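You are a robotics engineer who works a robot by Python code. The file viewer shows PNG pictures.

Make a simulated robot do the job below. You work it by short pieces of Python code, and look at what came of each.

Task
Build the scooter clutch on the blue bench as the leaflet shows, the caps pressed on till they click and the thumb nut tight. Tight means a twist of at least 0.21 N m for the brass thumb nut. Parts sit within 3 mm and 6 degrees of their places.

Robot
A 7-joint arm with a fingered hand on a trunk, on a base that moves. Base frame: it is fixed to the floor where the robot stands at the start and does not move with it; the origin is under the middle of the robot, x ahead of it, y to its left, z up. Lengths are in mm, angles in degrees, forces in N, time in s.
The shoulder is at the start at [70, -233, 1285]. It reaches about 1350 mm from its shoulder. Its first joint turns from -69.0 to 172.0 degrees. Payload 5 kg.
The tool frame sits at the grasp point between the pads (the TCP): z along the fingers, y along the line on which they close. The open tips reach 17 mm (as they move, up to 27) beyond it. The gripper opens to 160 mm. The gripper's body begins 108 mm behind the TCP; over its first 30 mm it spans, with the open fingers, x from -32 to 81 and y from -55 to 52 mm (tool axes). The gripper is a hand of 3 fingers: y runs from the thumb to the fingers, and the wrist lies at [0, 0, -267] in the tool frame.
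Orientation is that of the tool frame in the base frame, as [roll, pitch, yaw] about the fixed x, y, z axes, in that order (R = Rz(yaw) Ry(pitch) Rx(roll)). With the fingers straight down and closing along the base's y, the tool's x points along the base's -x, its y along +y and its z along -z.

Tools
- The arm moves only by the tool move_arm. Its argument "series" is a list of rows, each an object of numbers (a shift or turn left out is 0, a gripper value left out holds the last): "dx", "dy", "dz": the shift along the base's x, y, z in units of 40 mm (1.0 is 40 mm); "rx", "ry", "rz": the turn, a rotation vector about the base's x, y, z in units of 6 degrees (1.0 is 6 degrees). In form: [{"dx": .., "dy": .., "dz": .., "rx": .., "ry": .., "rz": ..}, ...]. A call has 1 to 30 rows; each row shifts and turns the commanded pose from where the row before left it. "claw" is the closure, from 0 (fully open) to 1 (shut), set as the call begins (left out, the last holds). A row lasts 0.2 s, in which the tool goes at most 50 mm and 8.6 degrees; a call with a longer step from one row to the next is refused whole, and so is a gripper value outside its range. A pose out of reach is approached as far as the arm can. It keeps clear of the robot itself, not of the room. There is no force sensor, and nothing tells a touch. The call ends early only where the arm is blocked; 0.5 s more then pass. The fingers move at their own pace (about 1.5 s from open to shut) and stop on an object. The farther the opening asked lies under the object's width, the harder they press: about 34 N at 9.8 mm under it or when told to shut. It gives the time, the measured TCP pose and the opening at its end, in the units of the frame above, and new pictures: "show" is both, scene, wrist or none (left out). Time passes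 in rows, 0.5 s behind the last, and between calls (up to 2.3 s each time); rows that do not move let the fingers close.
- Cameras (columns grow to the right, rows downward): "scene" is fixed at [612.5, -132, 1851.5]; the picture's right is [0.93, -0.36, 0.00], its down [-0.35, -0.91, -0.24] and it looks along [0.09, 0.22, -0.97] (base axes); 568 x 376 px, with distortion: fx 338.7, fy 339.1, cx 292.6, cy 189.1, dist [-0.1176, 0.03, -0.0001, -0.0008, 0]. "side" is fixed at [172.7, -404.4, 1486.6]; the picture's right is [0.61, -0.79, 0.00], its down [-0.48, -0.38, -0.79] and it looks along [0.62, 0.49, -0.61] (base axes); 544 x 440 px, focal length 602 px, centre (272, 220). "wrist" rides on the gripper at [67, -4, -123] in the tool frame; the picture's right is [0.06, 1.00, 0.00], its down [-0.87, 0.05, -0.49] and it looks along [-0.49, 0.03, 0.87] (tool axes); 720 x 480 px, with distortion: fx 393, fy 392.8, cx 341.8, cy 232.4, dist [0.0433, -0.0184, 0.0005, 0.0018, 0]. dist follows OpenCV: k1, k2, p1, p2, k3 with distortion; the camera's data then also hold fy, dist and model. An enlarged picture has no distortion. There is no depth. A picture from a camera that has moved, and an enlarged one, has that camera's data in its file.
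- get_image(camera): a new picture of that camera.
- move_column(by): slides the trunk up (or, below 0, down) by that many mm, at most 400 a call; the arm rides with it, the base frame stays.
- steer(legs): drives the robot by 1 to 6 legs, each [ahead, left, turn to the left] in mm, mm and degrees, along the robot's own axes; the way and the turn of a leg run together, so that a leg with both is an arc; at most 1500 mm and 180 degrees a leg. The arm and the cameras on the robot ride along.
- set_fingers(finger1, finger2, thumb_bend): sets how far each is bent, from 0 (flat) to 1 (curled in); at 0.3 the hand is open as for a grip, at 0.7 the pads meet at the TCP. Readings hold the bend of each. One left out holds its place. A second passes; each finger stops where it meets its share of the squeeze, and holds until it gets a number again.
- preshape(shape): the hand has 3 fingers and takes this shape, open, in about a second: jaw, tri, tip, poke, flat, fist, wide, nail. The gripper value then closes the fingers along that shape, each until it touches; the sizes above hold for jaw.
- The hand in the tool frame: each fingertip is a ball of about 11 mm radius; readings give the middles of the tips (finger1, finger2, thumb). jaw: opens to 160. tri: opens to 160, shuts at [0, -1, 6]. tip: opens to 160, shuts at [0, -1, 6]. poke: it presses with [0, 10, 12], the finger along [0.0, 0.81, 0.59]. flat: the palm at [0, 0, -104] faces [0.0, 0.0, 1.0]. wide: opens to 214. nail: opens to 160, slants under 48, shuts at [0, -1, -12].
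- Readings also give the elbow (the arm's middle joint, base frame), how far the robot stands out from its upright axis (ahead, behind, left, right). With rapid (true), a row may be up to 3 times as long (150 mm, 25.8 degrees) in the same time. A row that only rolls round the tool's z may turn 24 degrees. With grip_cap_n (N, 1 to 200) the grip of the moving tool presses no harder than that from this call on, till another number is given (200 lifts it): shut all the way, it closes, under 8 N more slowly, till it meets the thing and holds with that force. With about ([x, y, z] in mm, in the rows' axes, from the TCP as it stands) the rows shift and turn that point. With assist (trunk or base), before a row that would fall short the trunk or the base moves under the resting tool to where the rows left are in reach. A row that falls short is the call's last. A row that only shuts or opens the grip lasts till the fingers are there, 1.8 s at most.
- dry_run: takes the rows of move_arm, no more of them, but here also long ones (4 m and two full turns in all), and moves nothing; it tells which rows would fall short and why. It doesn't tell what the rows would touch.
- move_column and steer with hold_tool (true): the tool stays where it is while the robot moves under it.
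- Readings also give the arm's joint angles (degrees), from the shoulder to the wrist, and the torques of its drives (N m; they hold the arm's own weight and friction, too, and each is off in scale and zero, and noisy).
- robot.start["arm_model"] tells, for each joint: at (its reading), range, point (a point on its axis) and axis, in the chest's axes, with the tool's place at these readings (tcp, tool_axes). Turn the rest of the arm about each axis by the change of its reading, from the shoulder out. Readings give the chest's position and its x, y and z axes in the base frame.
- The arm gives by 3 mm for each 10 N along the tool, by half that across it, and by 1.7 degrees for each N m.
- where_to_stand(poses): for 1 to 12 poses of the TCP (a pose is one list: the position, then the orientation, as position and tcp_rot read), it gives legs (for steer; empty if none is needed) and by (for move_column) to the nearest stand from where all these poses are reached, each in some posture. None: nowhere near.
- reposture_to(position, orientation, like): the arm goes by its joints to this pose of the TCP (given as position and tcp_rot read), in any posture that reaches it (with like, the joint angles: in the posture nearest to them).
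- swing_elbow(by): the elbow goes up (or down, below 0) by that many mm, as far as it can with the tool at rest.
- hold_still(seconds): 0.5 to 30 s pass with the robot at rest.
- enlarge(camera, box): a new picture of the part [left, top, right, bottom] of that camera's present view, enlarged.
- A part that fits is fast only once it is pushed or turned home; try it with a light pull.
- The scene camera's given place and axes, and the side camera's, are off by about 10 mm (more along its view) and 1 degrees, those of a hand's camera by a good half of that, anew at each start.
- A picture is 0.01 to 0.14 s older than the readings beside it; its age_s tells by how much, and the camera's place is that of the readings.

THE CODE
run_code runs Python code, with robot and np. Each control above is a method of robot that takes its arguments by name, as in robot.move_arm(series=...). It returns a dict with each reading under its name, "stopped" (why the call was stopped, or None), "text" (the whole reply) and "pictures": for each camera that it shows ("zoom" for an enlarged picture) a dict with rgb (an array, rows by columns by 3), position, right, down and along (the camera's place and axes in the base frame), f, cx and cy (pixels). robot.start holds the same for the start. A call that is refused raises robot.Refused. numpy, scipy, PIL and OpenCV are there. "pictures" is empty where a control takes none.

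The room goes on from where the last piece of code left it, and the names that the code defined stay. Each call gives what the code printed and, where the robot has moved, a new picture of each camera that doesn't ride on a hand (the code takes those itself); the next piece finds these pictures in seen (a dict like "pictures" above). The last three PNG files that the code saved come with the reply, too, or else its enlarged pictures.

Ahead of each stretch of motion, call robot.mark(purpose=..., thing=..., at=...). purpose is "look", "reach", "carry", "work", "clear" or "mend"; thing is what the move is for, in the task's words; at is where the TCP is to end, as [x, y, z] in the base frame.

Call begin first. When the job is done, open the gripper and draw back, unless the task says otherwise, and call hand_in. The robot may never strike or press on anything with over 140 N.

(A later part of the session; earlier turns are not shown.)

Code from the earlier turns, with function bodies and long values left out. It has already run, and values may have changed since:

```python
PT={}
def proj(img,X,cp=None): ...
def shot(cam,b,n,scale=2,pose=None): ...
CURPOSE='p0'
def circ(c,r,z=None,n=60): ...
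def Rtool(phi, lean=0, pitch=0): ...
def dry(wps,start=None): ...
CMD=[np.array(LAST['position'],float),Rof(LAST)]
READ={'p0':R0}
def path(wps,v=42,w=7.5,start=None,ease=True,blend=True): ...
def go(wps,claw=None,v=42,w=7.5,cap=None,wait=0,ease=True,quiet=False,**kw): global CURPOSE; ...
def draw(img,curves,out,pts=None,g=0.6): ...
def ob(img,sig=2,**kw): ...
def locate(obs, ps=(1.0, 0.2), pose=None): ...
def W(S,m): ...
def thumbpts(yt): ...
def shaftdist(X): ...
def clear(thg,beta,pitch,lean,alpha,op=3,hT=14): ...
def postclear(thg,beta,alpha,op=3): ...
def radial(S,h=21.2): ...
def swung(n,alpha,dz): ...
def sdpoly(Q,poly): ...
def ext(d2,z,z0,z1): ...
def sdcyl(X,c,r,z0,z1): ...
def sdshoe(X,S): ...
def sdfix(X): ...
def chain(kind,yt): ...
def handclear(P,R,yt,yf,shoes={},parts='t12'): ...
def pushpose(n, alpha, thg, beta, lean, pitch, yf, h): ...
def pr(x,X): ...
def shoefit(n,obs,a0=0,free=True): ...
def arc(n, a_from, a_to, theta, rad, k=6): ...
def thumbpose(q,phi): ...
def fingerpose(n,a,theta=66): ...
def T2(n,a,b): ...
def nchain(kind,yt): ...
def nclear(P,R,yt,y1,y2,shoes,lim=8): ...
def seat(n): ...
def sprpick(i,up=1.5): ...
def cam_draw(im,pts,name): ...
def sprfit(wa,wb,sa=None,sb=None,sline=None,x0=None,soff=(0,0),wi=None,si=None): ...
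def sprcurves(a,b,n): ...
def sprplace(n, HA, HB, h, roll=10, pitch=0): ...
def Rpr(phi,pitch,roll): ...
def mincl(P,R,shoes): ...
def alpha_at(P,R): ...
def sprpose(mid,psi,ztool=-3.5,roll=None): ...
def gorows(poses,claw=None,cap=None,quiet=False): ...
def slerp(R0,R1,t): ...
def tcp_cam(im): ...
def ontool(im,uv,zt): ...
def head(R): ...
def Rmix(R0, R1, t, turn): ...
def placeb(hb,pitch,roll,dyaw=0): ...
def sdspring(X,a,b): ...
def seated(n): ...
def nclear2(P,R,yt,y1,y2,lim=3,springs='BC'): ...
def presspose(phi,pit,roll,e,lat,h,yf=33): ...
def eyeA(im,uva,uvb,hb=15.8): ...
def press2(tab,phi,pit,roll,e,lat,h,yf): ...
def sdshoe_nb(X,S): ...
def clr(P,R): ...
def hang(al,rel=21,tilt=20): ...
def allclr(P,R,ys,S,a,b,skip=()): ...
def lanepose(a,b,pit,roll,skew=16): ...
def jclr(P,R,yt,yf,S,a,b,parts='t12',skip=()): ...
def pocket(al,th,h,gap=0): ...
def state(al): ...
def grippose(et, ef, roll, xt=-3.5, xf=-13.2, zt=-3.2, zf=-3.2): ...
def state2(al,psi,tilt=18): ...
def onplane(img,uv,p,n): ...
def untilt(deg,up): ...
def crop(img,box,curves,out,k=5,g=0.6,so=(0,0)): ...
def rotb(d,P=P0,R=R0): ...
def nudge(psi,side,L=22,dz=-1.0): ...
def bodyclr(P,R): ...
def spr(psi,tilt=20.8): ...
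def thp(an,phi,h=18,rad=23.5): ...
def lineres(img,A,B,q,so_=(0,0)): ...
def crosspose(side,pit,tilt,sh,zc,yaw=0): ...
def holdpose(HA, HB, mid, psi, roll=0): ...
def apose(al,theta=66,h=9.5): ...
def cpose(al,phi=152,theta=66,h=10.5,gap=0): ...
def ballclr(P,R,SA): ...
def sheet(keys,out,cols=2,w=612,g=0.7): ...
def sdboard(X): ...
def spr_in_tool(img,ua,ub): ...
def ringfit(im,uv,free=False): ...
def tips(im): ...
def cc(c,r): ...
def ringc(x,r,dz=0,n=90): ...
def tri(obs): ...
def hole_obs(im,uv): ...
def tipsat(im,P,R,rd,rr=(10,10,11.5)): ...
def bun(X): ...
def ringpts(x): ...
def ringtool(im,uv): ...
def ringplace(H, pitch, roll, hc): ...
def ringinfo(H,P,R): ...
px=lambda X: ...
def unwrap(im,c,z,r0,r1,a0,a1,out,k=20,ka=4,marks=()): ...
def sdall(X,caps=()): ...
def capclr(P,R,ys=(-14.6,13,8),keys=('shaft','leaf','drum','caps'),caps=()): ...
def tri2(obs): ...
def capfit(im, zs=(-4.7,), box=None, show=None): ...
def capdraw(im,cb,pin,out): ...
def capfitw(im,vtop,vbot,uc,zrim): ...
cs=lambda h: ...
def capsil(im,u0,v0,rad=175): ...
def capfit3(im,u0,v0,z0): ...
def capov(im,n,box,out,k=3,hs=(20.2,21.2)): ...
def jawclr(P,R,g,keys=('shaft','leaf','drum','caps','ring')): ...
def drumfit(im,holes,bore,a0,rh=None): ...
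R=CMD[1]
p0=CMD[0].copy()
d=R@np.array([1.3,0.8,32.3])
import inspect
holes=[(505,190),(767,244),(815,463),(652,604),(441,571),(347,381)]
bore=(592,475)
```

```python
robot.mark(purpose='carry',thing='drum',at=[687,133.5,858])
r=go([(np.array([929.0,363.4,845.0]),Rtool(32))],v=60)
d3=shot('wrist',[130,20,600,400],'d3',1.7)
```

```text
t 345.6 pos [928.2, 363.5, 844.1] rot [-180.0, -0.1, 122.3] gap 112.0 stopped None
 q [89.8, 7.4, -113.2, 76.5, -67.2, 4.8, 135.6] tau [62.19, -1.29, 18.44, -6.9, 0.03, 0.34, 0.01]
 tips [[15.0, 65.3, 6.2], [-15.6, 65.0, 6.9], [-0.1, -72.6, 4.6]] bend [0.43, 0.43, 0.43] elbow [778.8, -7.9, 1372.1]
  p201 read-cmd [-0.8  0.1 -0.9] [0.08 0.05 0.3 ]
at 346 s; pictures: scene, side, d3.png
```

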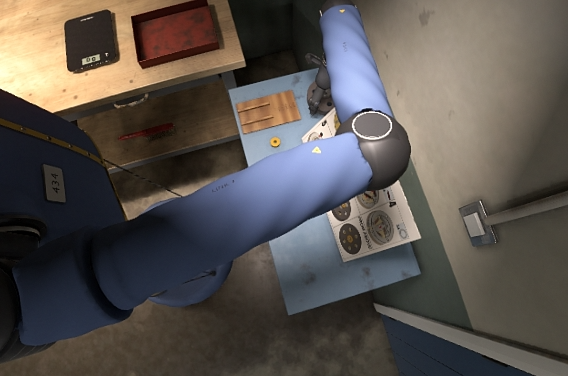

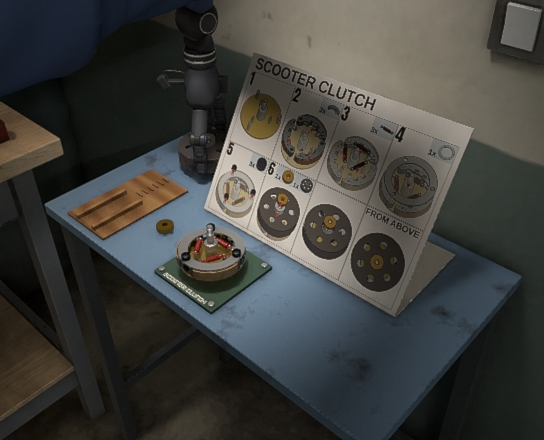

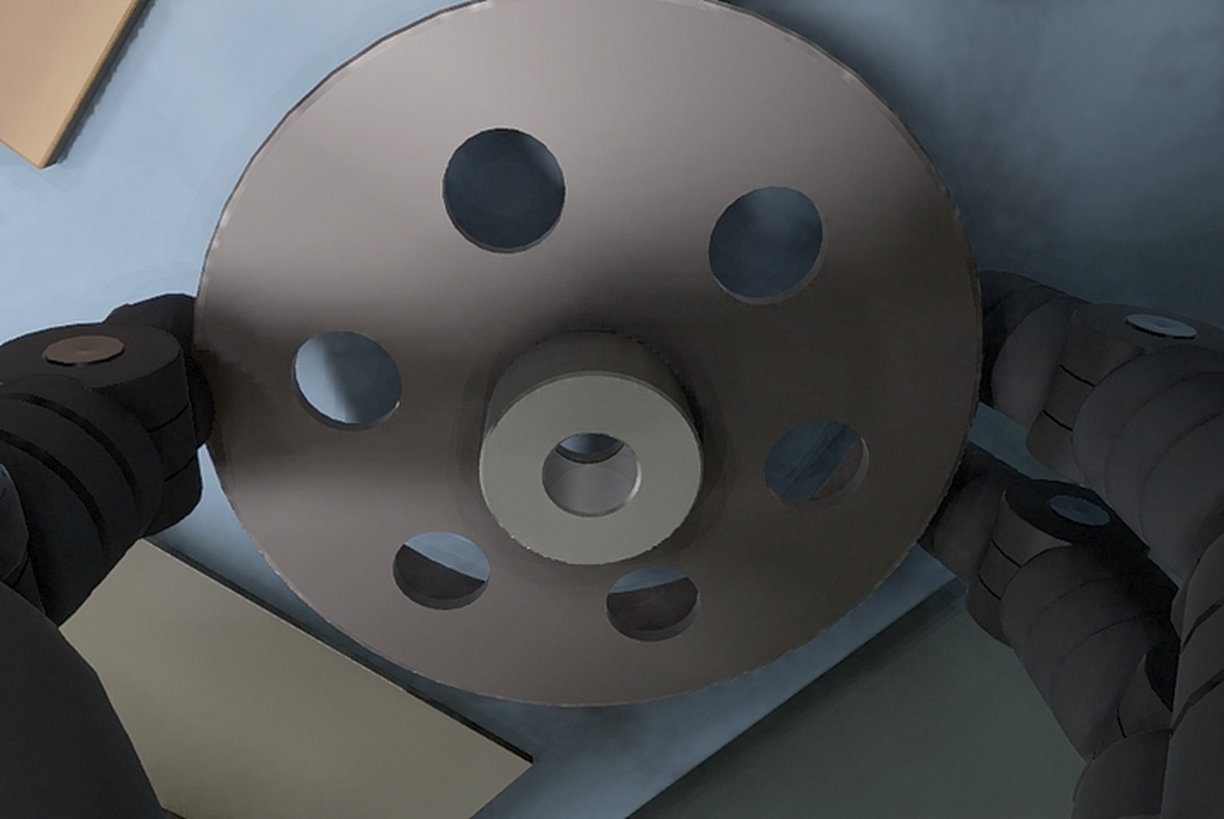

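```python
print({k:PT[k] for k in ['leafS','leafN','leafTN','leafTS','shaft']})
LN,LTN,LS,LTS=[np.array(PT[k],float) for k in ['leafN','leafTN','leafS','leafTS']]
uu,vv=np.meshgrid(np.linspace(0,1,90),np.linspace(0,1,70))
LEAF=((1-vv)[...,None]*((1-uu)[...,None]*LN+uu[...,None]*LS)+vv[...,None]*((1-uu)[...,None]*LTN+uu[...,None]*LTS)).reshape(-1,3)
def drumclr(P):
    d=np.hypot(LEAF[:,0]-P[0],LEAF[:,1]-P[1])-63
    dz=np.maximum(np.maximum(P[2]-24-LEAF[:,2],LEAF[:,2]-(P[2]+25)),0)
    return np.hypot(np.maximum(d,0),dz).min()
wps=[(np.array([915,366,880.]),Rtool(32)),(np.array([850,365,925.]),Rtool(34)),(np.array([755,300,940.]),Rtool(45)),(np.array([700,190,942.]),Rtool(58)),(np.array([688.5,134,940.]),Rtool(62))]
ps=path(wps,v=200,w=40)
for P,R in ps:
    print(P.round(0), round(drumclr(P),1), np.round(jawclr(P,R,112),1))
print(dry(wps))
```

```text
{'leafS': array([ 775.87, -158.1 ,  804.53]), 'leafN': array([803.41, 262.55, 804.55]), 'leafTN': array([ 952.51,  252.51, 1065.84]), 'leafTS': array([ 925.88, -166.75, 1065.83]), 'shaft': array([687.28, 133.51, 897.33])}
Traceback (most recent call last):
  File "code341", line 13, in <module>
    print(P.round(0), round(drumclr(P),1), np.round(jawclr(P,R,112),1))
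                                           ~~~~~~~~^^^^^^^^^^^^^^^^^^^
TypeError: unsupported operand type(s) for *: 'dict' and 'float'
at 346 s; pictures: none, as the robot has not moved
```

```python
for P,R in ps:
    j=jawclr(P,R,112)
    print(P.round(0), round(drumclr(P),1), {k:np.round(v,0) for k,v in j.items()})
print(dry(wps))
```

```text
[895. 366. 894.] 47.6 {'2drum': np.float64(34.0), '1drum': np.float64(41.0)}
[794. 327. 934.] 31.6 {'2leaf': np.float64(75.0), '2drum': np.float64(82.0)}
[721. 233. 941.] 70.7 {'tshaft': np.float64(41.0), 'tcaps': np.float64(70.0)}
[695. 164. 941.] 89.8 {'tshaft': np.float64(40.0), 'tcaps': np.float64(69.0)}
[688. 134. 940.] 93.0 {'tshaft': np.float64(61.0), '2caps': np.float64(63.0)}
every row is in reach
fingertips at the last pose, as now bent (base frame): [[704.0, 200.0, 932.0], [731.0, 186.0, 932.0], [653.0, 71.0, 934.0]]
{'stopped': None, 'text': 'every row is in reach\nfingertips at the last pose, as now bent (base frame): [[704.0, 200.0, 932.0], [731.0, 186.0, 932.0], [653.0, 71.0, 934.0]]', 'every row is in reach': '', 'fingertips at the last pose, as now bent (base frame)': [[704.0, 200.0, 932.0], [731.0, 186.0, 932.0], [653.0, 71.0, 934.0]], 'pictures': {}}
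at 346 s; pictures: scene, side
```

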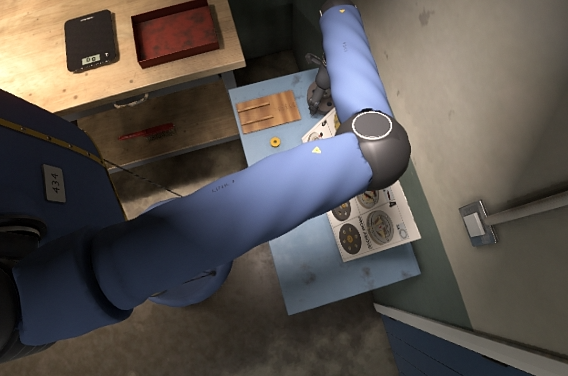

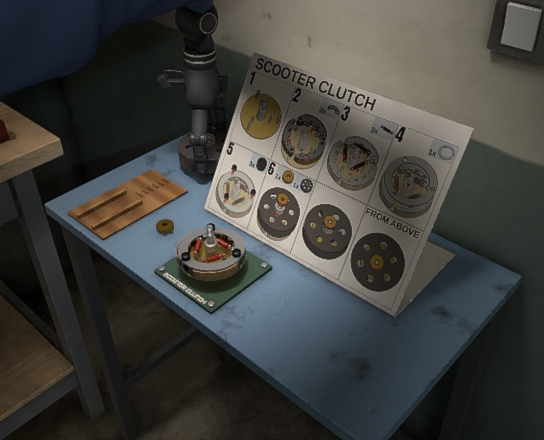

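```python
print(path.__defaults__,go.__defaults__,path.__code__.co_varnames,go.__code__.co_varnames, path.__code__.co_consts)
for v,w in [(30,5),(35,6)]:
    ps=path(wps,v=v,w=w)
    print(len(ps),[round(float(np.linalg.norm(ps[i+1][0]-ps[i][0])),0) for i in range(len(ps)-1)])
print(min(drumclr(P) for P,R in ps))
for P,R in ps:
    j=jawclr(P,R,112)
    print(P.round(0), round(drumclr(P),1), {k:float(np.round(v,0)) for k,v in j.items()})
```

```text
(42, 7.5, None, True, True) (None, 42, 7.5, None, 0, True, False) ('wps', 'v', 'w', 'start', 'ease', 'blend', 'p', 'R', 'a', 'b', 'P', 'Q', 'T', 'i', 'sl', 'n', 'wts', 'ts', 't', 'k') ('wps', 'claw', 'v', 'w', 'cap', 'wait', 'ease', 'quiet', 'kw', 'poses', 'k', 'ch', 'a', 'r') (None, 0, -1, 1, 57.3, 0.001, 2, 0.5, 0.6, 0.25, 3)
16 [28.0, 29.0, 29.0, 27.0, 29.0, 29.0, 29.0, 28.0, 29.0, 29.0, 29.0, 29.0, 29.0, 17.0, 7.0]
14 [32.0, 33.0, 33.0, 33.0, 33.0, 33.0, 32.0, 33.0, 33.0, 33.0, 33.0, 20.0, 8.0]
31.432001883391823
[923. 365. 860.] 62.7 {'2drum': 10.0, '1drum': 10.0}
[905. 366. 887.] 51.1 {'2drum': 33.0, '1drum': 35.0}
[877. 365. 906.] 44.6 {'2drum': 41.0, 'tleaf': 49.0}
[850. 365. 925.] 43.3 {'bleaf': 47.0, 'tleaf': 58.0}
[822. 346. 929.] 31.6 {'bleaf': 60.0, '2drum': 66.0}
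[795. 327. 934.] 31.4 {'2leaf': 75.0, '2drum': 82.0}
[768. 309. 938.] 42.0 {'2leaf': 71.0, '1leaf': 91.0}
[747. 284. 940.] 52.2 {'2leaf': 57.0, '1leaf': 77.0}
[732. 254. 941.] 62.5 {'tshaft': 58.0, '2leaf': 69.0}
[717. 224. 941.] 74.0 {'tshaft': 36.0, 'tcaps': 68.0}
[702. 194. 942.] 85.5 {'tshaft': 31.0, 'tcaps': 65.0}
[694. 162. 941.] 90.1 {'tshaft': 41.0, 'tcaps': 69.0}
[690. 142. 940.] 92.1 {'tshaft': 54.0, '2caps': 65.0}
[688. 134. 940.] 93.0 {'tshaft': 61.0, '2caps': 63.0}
at 346 s; pictures: none, as the robot has not moved
```

```python
wps=[(np.array([915,366,880.]),Rtool(32)),(np.array([850,365,925.]),Rtool(34)),(np.array([755,300,940.]),Rtool(45)),(np.array([700,190,942.]),Rtool(58)),(np.array([690,136,936.]),Rtool(62)),(np.array([689.7,133.8,912.]),Rtool(62))]
ps=path(wps,v=33,w=6)
print([P.round(0).tolist() for P,R in ps[-7:]])
r=go(wps,v=33,w=6)
d4=shot('wrist',[130,20,600,400],'d4',1.7)
d4f=shot('wrist',[0,0,720,480],'d4f',1.7)
s4=shot('side',[150,180,290,320],'s4',2)
```

```text
[[730.0, 251.0, 941.0], [717.0, 223.0, 941.0], [703.0, 196.0, 942.0], [696.0, 167.0, 939.0], [690.0, 138.0, 936.0], [690.0, 134.0, 920.0], [690.0, 134.0, 912.0]]
t 349.3 pos [688.4, 132.4, 910.3] rot [-179.9, 0.1, 152.1] gap 111.4 stopped None
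 q [98.5, 32.6, -117.2, 127.0, -67.8, -7.8, 127.0] tau [47.99, -1.74, 16.88, -2.9, 0.09, 0.24, 0.09]
 tips [[15.0, 65.3, 6.2], [-14.5, 64.7, 6.1], [-0.1, -72.6, 4.6]] bend [0.43, 0.43, 0.41] elbow [737.7, -247.6, 1441.1]
  p202 read-cmd [-1.3 -1.4 -1.7] [-0.14 -0.04  0.1 ]
at 349 s; pictures: scene, side, d4.png, d4f.png, s4.png
```

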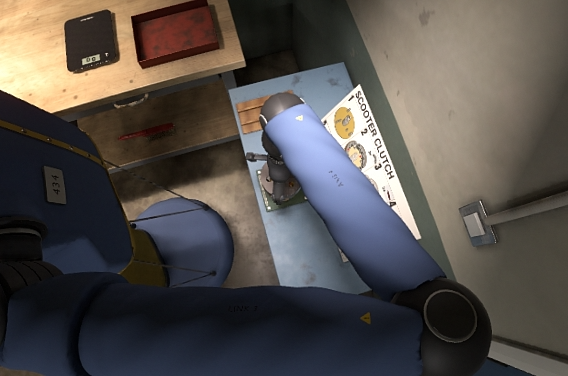

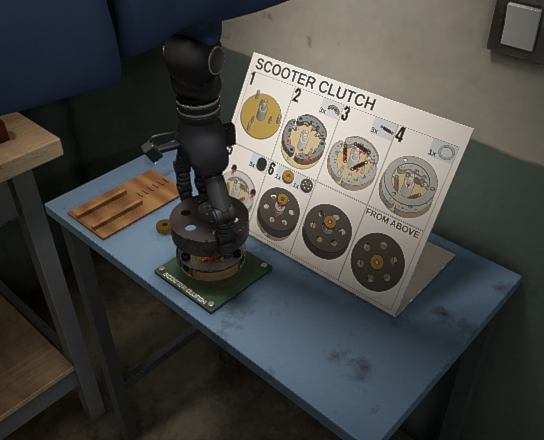

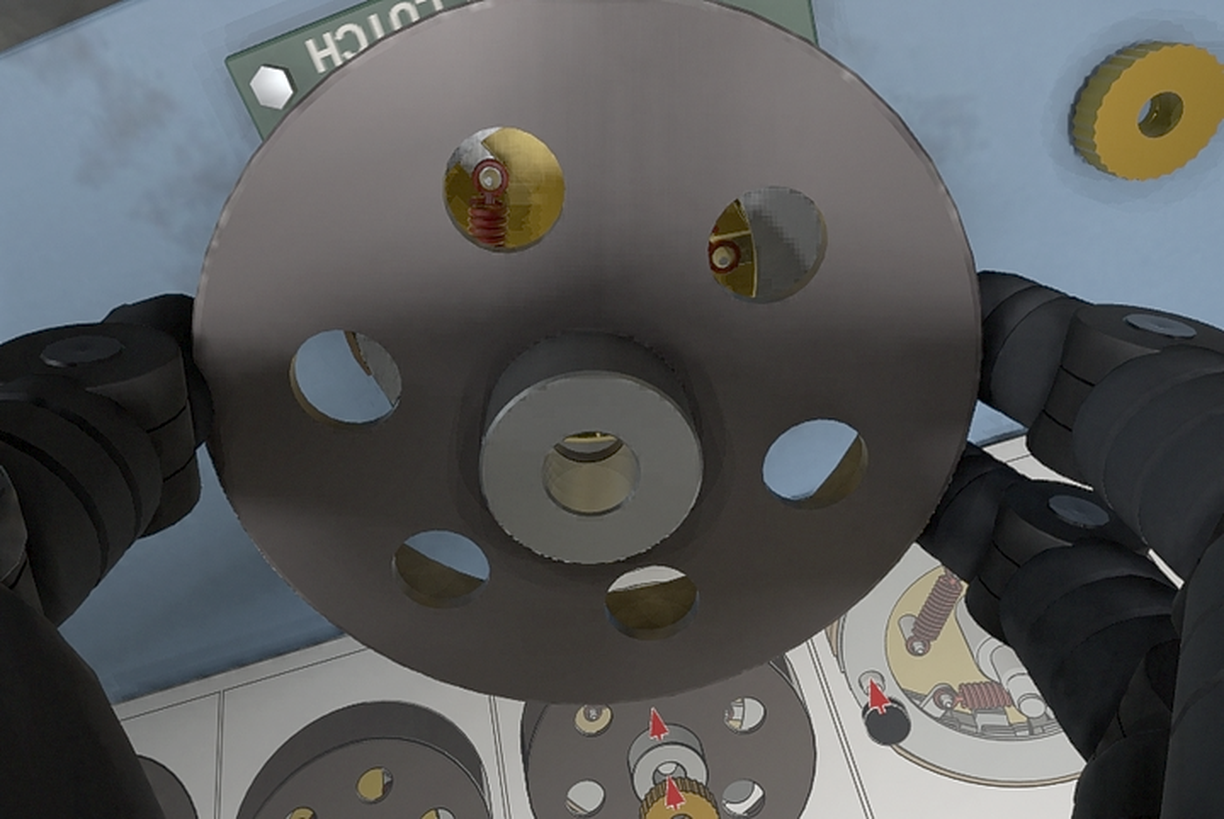

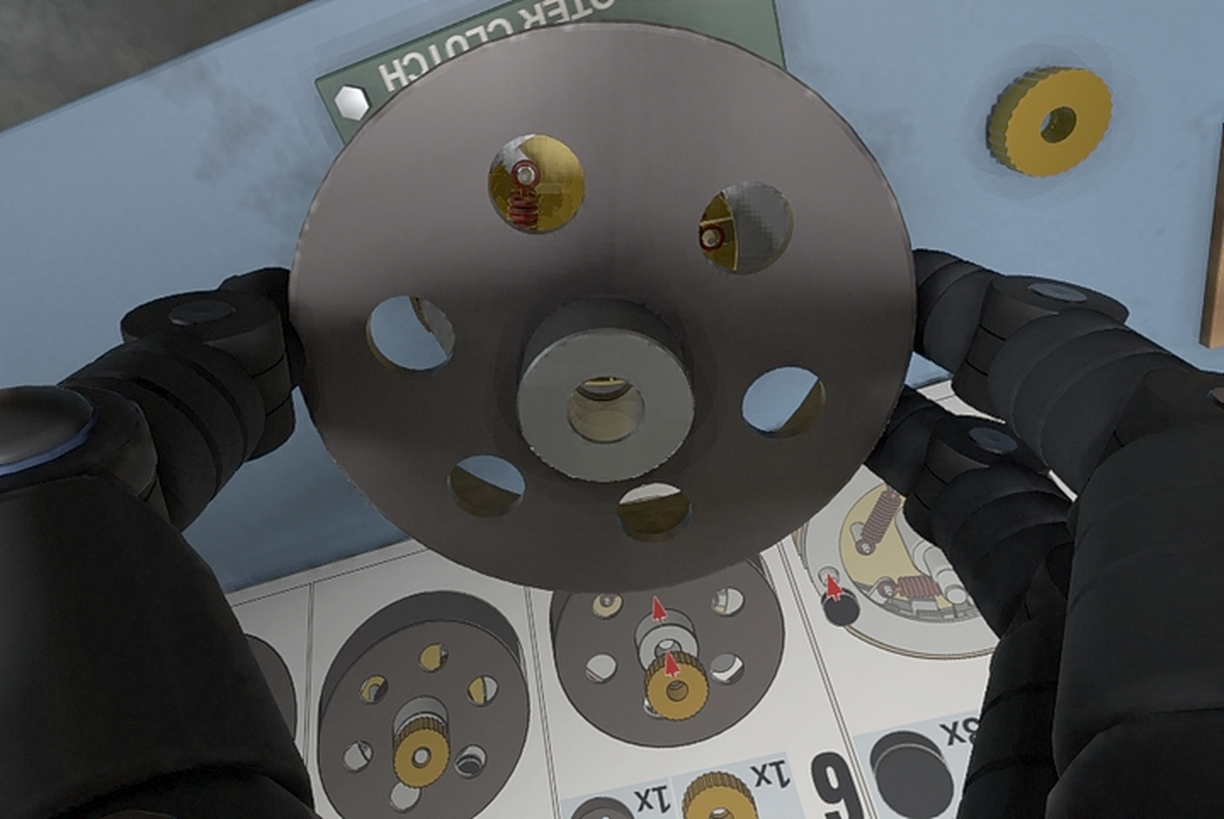

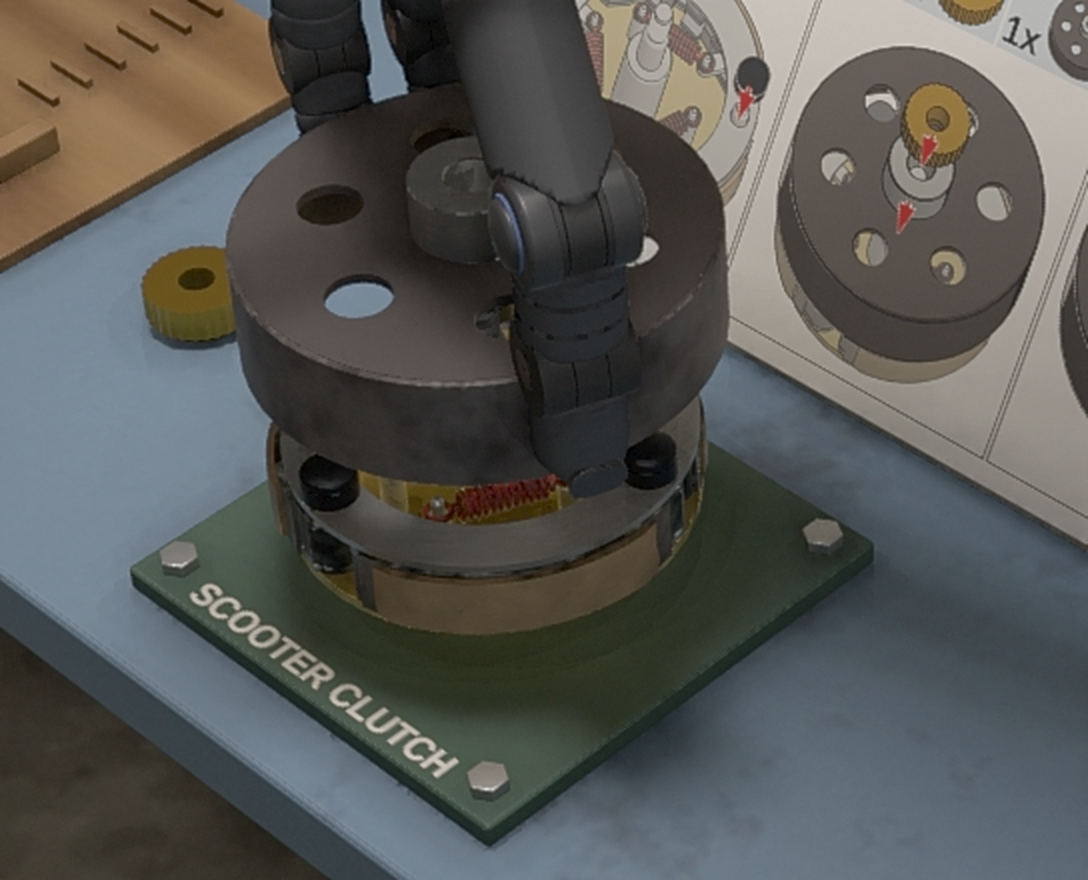

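```python
for k in ['boltSW','boltNW','nut','postA','postB','postC','sA','rA','pinA','shaft']:
    print(k,np.round(PT[k],1),np.round(proj('d4',np.array(PT[k])),1))
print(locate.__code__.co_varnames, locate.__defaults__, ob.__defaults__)
print(tcp_cam('d4'))
zz=shot('wrist',[190,30,290,110],'d4b',1.7)
zz=shot('wrist',[280,50,460,170],'d4c',1.7)
```

```text
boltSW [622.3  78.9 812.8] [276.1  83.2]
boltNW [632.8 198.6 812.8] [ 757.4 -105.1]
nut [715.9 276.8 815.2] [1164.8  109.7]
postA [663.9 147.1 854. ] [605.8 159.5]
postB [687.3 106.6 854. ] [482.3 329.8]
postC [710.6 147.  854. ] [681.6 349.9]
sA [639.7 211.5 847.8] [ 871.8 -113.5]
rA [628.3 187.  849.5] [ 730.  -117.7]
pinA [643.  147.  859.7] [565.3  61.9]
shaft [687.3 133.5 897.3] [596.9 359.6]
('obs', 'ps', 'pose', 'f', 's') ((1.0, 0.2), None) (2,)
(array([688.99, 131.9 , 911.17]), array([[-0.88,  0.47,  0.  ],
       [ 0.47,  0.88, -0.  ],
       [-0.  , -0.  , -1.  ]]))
at 349 s; pictures: d4b.png, d4c.png
```

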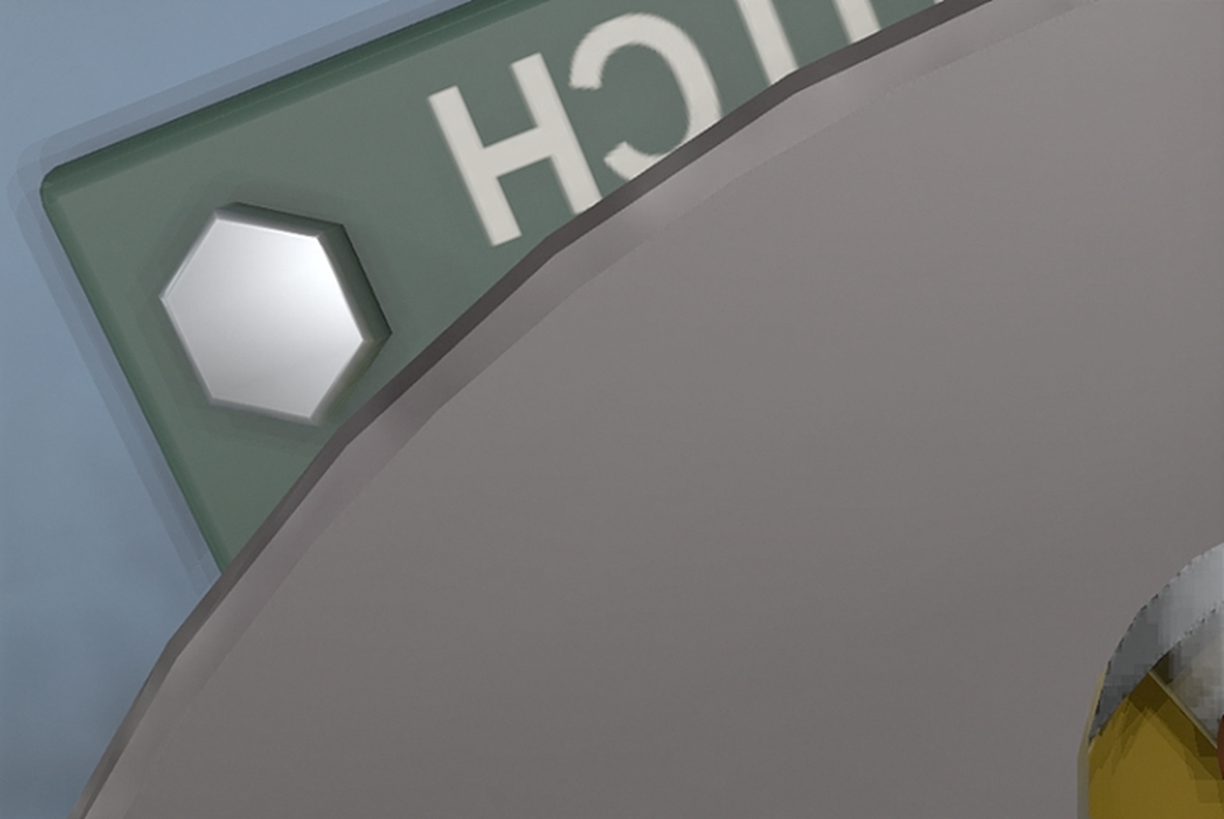

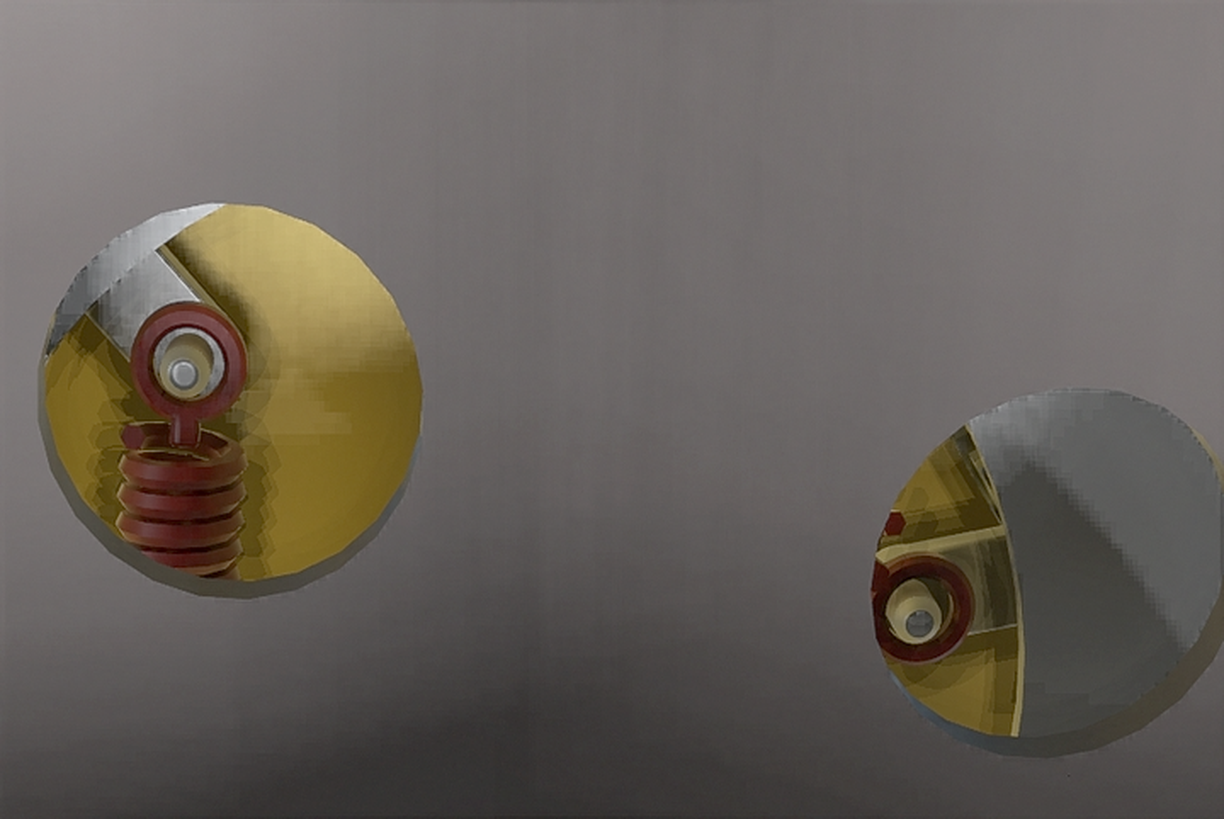

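```python
o=ob('d4b',4,boltSW=(263,318))+ob('d4',2.5,nut=(1160,115))
print(o)
print(locate(o))
print(tcp_cam('d4'))
holes=[(504,190),(767,245),(815,463),(652,603),(441,569),(346,380)]; bore=(592,474)
x=drumfit('d4',holes,bore,175,38.1)
```

```text
[('d4b', 'boltSW', 263, 318, 4), ('d4', 'nut', 1160, 115, 2.5)]
locate [-0.32  1.35 -0.59  0.07  0.01  0.02] res [ 0.23 -0.07 -0.13 -0.37]
true-cmd (array([-1.62, -0.05, -2.29]), array([-0.07, -0.03,  0.12]))
None
(array([688.67, 133.26, 910.58]), array([[-0.88,  0.47,  0.  ],
       [ 0.47,  0.88, -0.  ],
       [-0.  , -0.  , -1.  ]]))
d4 drum top [687.38 132.17 919.13 174.65  -0.35   0.21] res 1.0 in tool [ 0.63 -1.57 -8.55] axis in tool [-0.    0.01 -1.  ] tcp [688.67 133.26 910.58]
at 349 s; pictures: none, as the robot has not moved
```

```python
r=go([(np.array([689.6,135.1,900.]),Rtool(62)),(np.array([689.6,135.1,884.]),Rtool(62))],v=10)
d5=shot('wrist',[130,20,600,400],'d5',1.7)
d5b=shot('wrist',[297,190,417,290],'d5b',1.7)
s5=shot('side',[150,180,290,320],'s5',2)
```

```text
t 350.6 pos [688.2, 134.6, 882.7] rot [-179.9, 0.1, 152.1] gap 111.4 stopped None
 q [95.9, 32.1, -118.0, 125.5, -66.9, -10.1, 126.0] tau [47.74, -1.24, 17.04, -1.95, 0.18, 0.31, 0.07]
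 tips [[15.0, 65.3, 6.2], [-14.5, 64.7, 6.1], [-0.1, -72.6, 4.6]] bend [0.43, 0.43, 0.41] elbow [742.9, -245.4, 1419.6]
  p203 read-cmd [-1.4 -0.5 -1.3] [-0.14 -0.04  0.1 ]
at 351 s; pictures: scene, side, d5.png, d5b.png, s5.png
```

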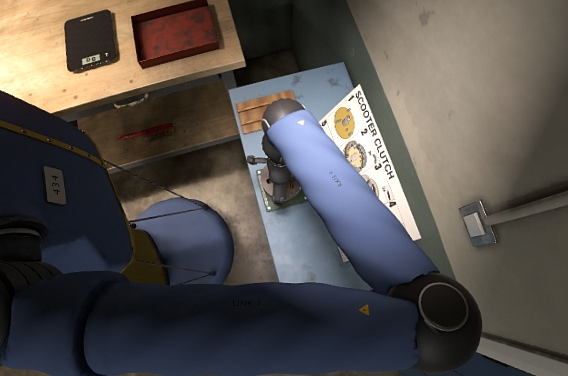

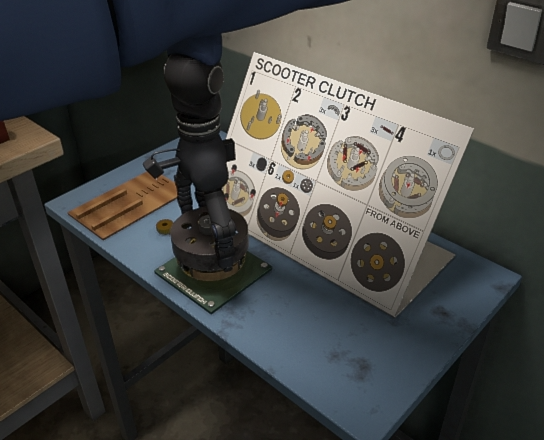

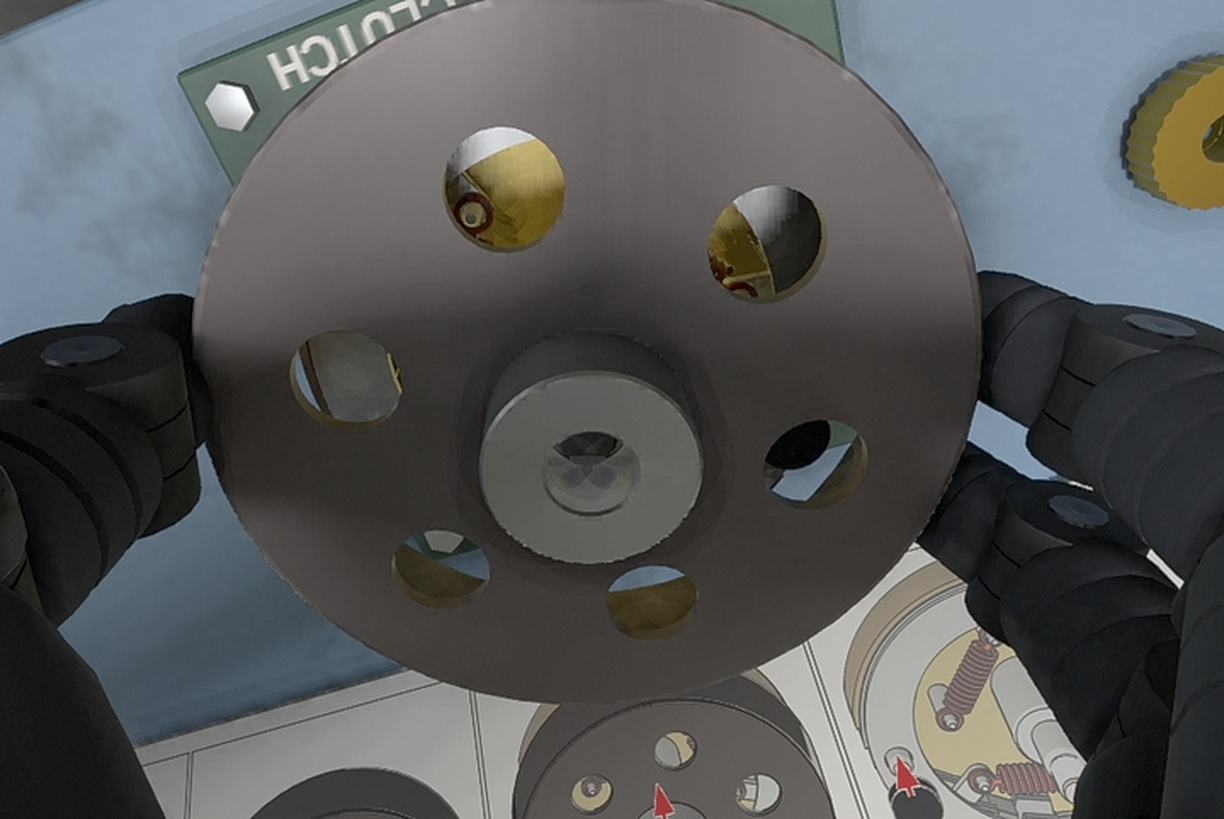

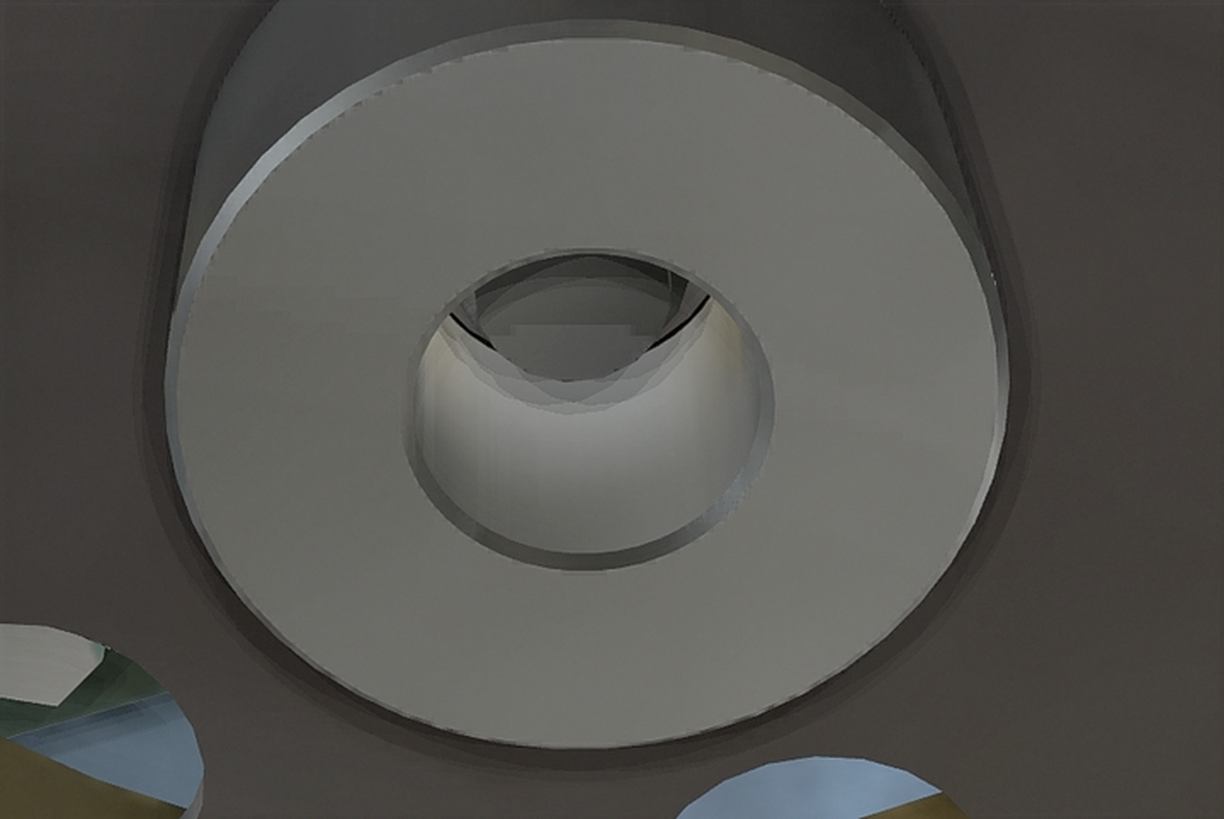

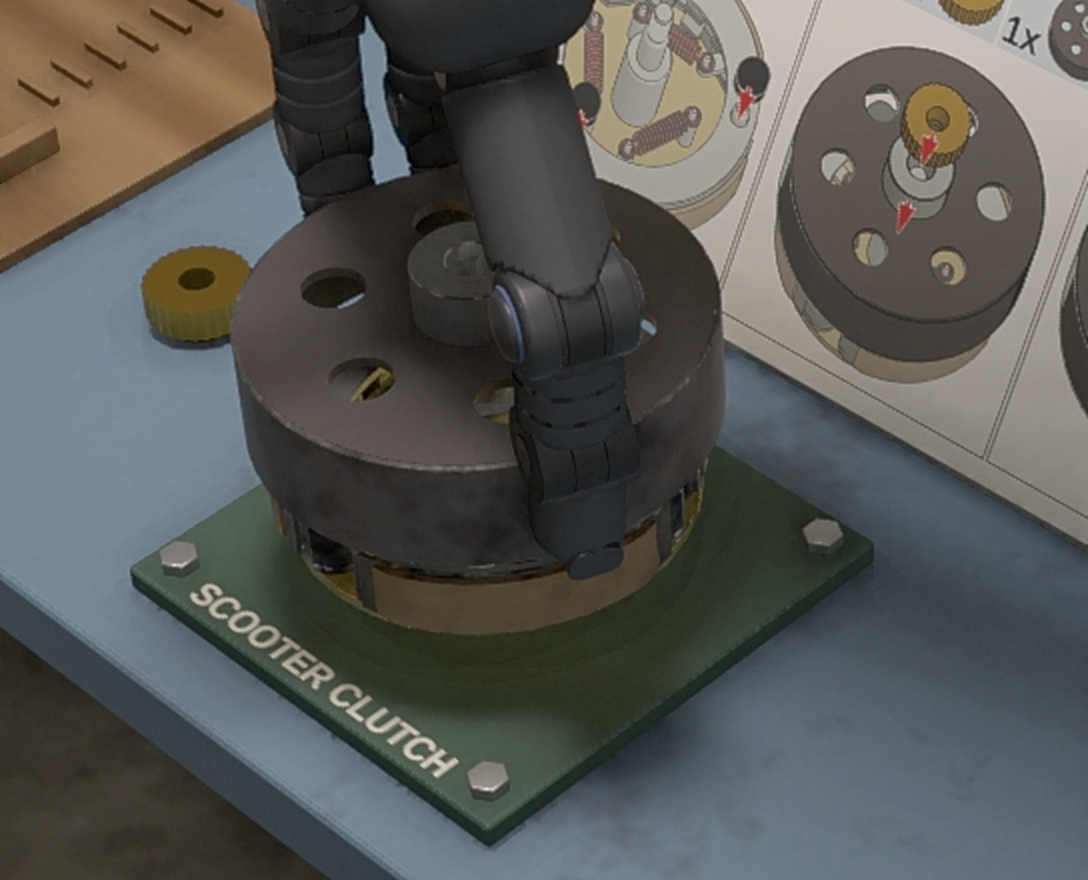

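```python
zz=shot('wrist',[190,30,290,110],'d5c',1.7)
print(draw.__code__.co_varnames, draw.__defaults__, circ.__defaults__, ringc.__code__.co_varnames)
```

```text
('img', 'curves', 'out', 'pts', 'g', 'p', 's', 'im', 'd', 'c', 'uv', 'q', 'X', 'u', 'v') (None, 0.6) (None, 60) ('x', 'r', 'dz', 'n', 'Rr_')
at 351 s; pictures: d5c.png
```

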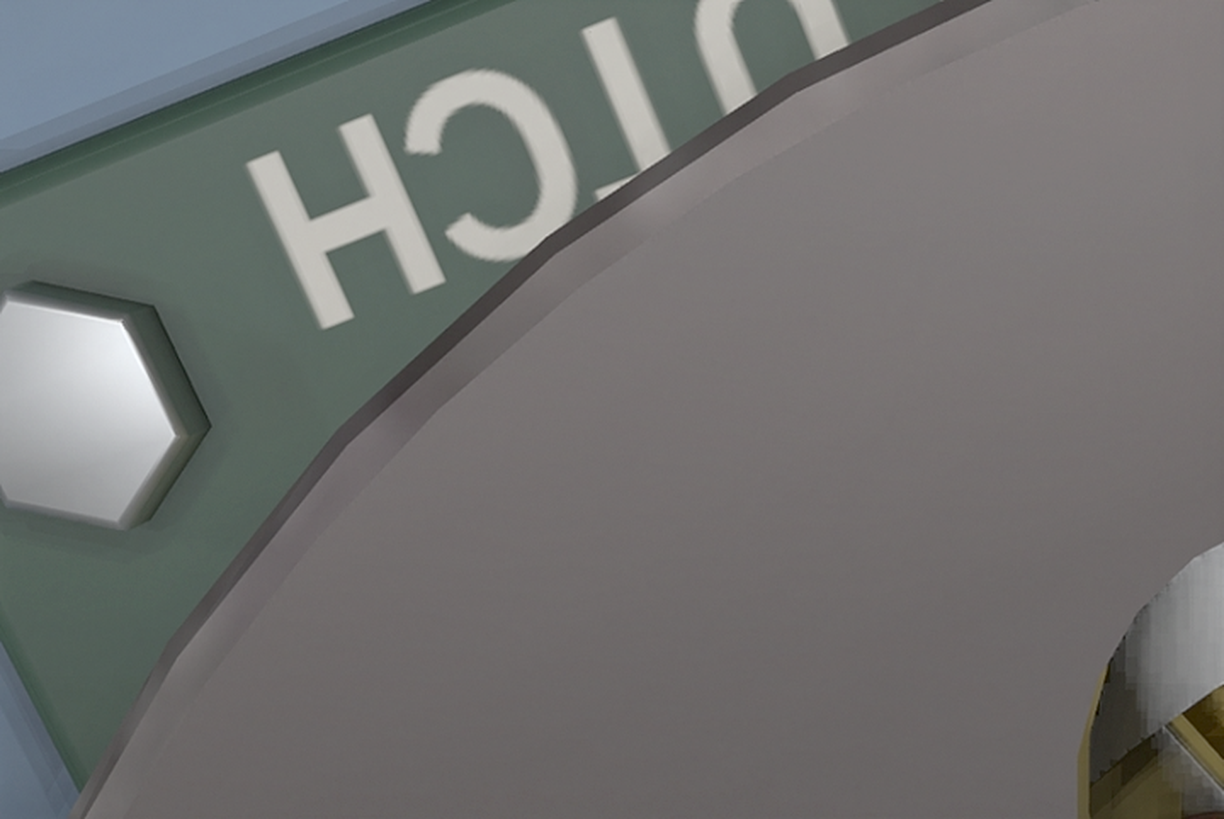

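```python
o=ob('d5c',4,boltSW=(64,410))
locate(o)
x=drumfit('d5',holes,bore,175,38.1)
sh=np.array(PT['shaft'])
draw('d5b',[circ(sh,4.3),circ(sh-[0,0,1.5],5.4),ringc(x,6.6,15.5),ringc(x,6.6,0),ringc(x,6.6,-3)],'d5o.png')
```

```text
locate [ 0.47  0.15 -0.07  0.01 -0.03  0.01] res [0.06 0.05]
true-cmd (array([-0.93, -0.35, -1.37]), array([-0.13, -0.07,  0.11]))
d5 drum top [686.76 133.46 891.13 174.64  -0.37   0.07] res 1.0 in tool [ 0.48 -1.39 -8.63] axis in tool [-0.  0. -1.] tcp [687.85 134.44 882.5 ]
at 351 s; pictures: d5o.png
```

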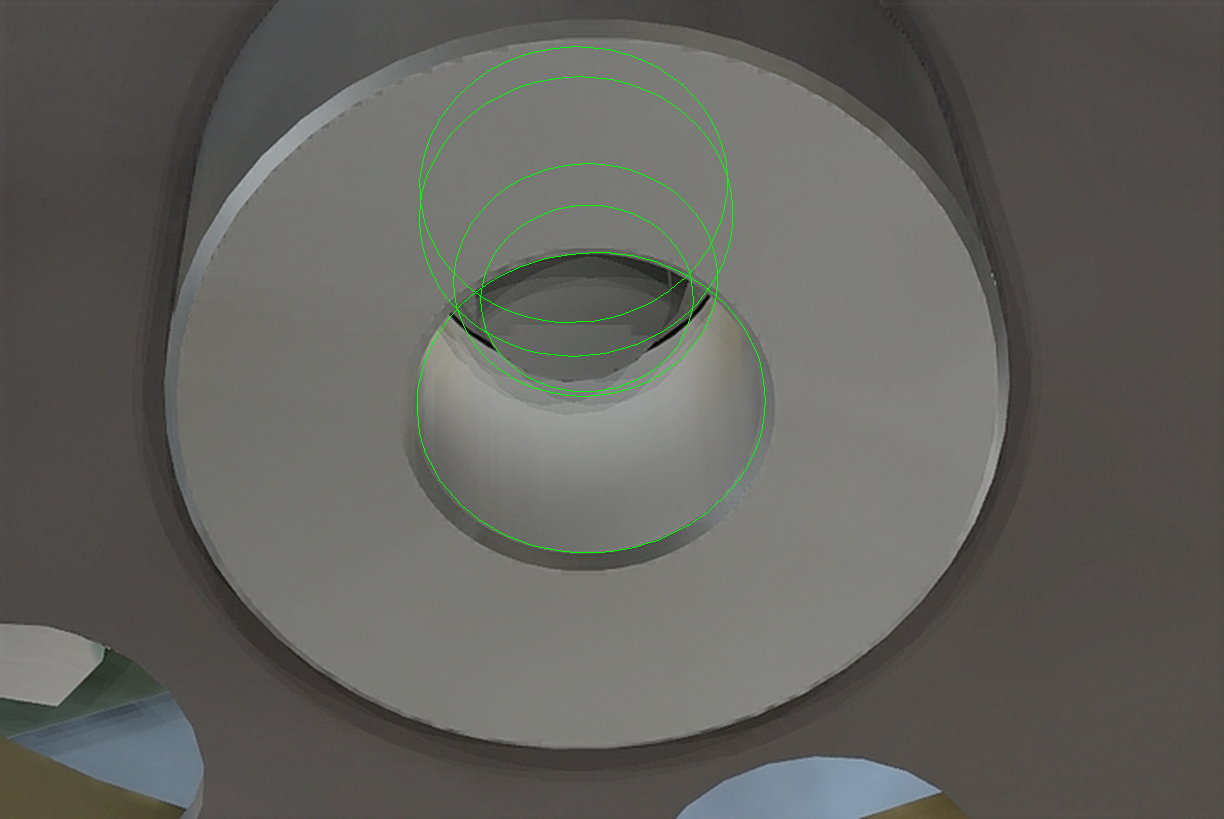

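```python
r=go([(np.array([689.8,135.0,873.]),Rtool(62))],v=5)
d6=shot('wrist',[130,20,600,400],'d6',1.7)
s6=shot('side',[150,180,290,320],'s6',2)
```

```text
t 352.1 pos [689.0, 134.7, 871.7] rot [-179.9, 0.1, 152.1] gap 111.4 stopped None
 q [95.4, 31.8, -118.7, 124.9, -66.2, -10.8, 125.5] tau [48.73, -1.65, 16.5, -2.75, 0.12, 0.45, -0.02]
 tips [[15.0, 65.3, 6.2], [-14.5, 64.7, 6.1], [-0.1, -72.6, 4.6]] bend [0.43, 0.43, 0.41] elbow [745.5, -241.7, 1410.5]
  p204 read-cmd [-0.8 -0.3 -1.3] [-0.14 -0.04  0.1 ]
at 352 s; pictures: scene, side, d6.png, s6.png
```

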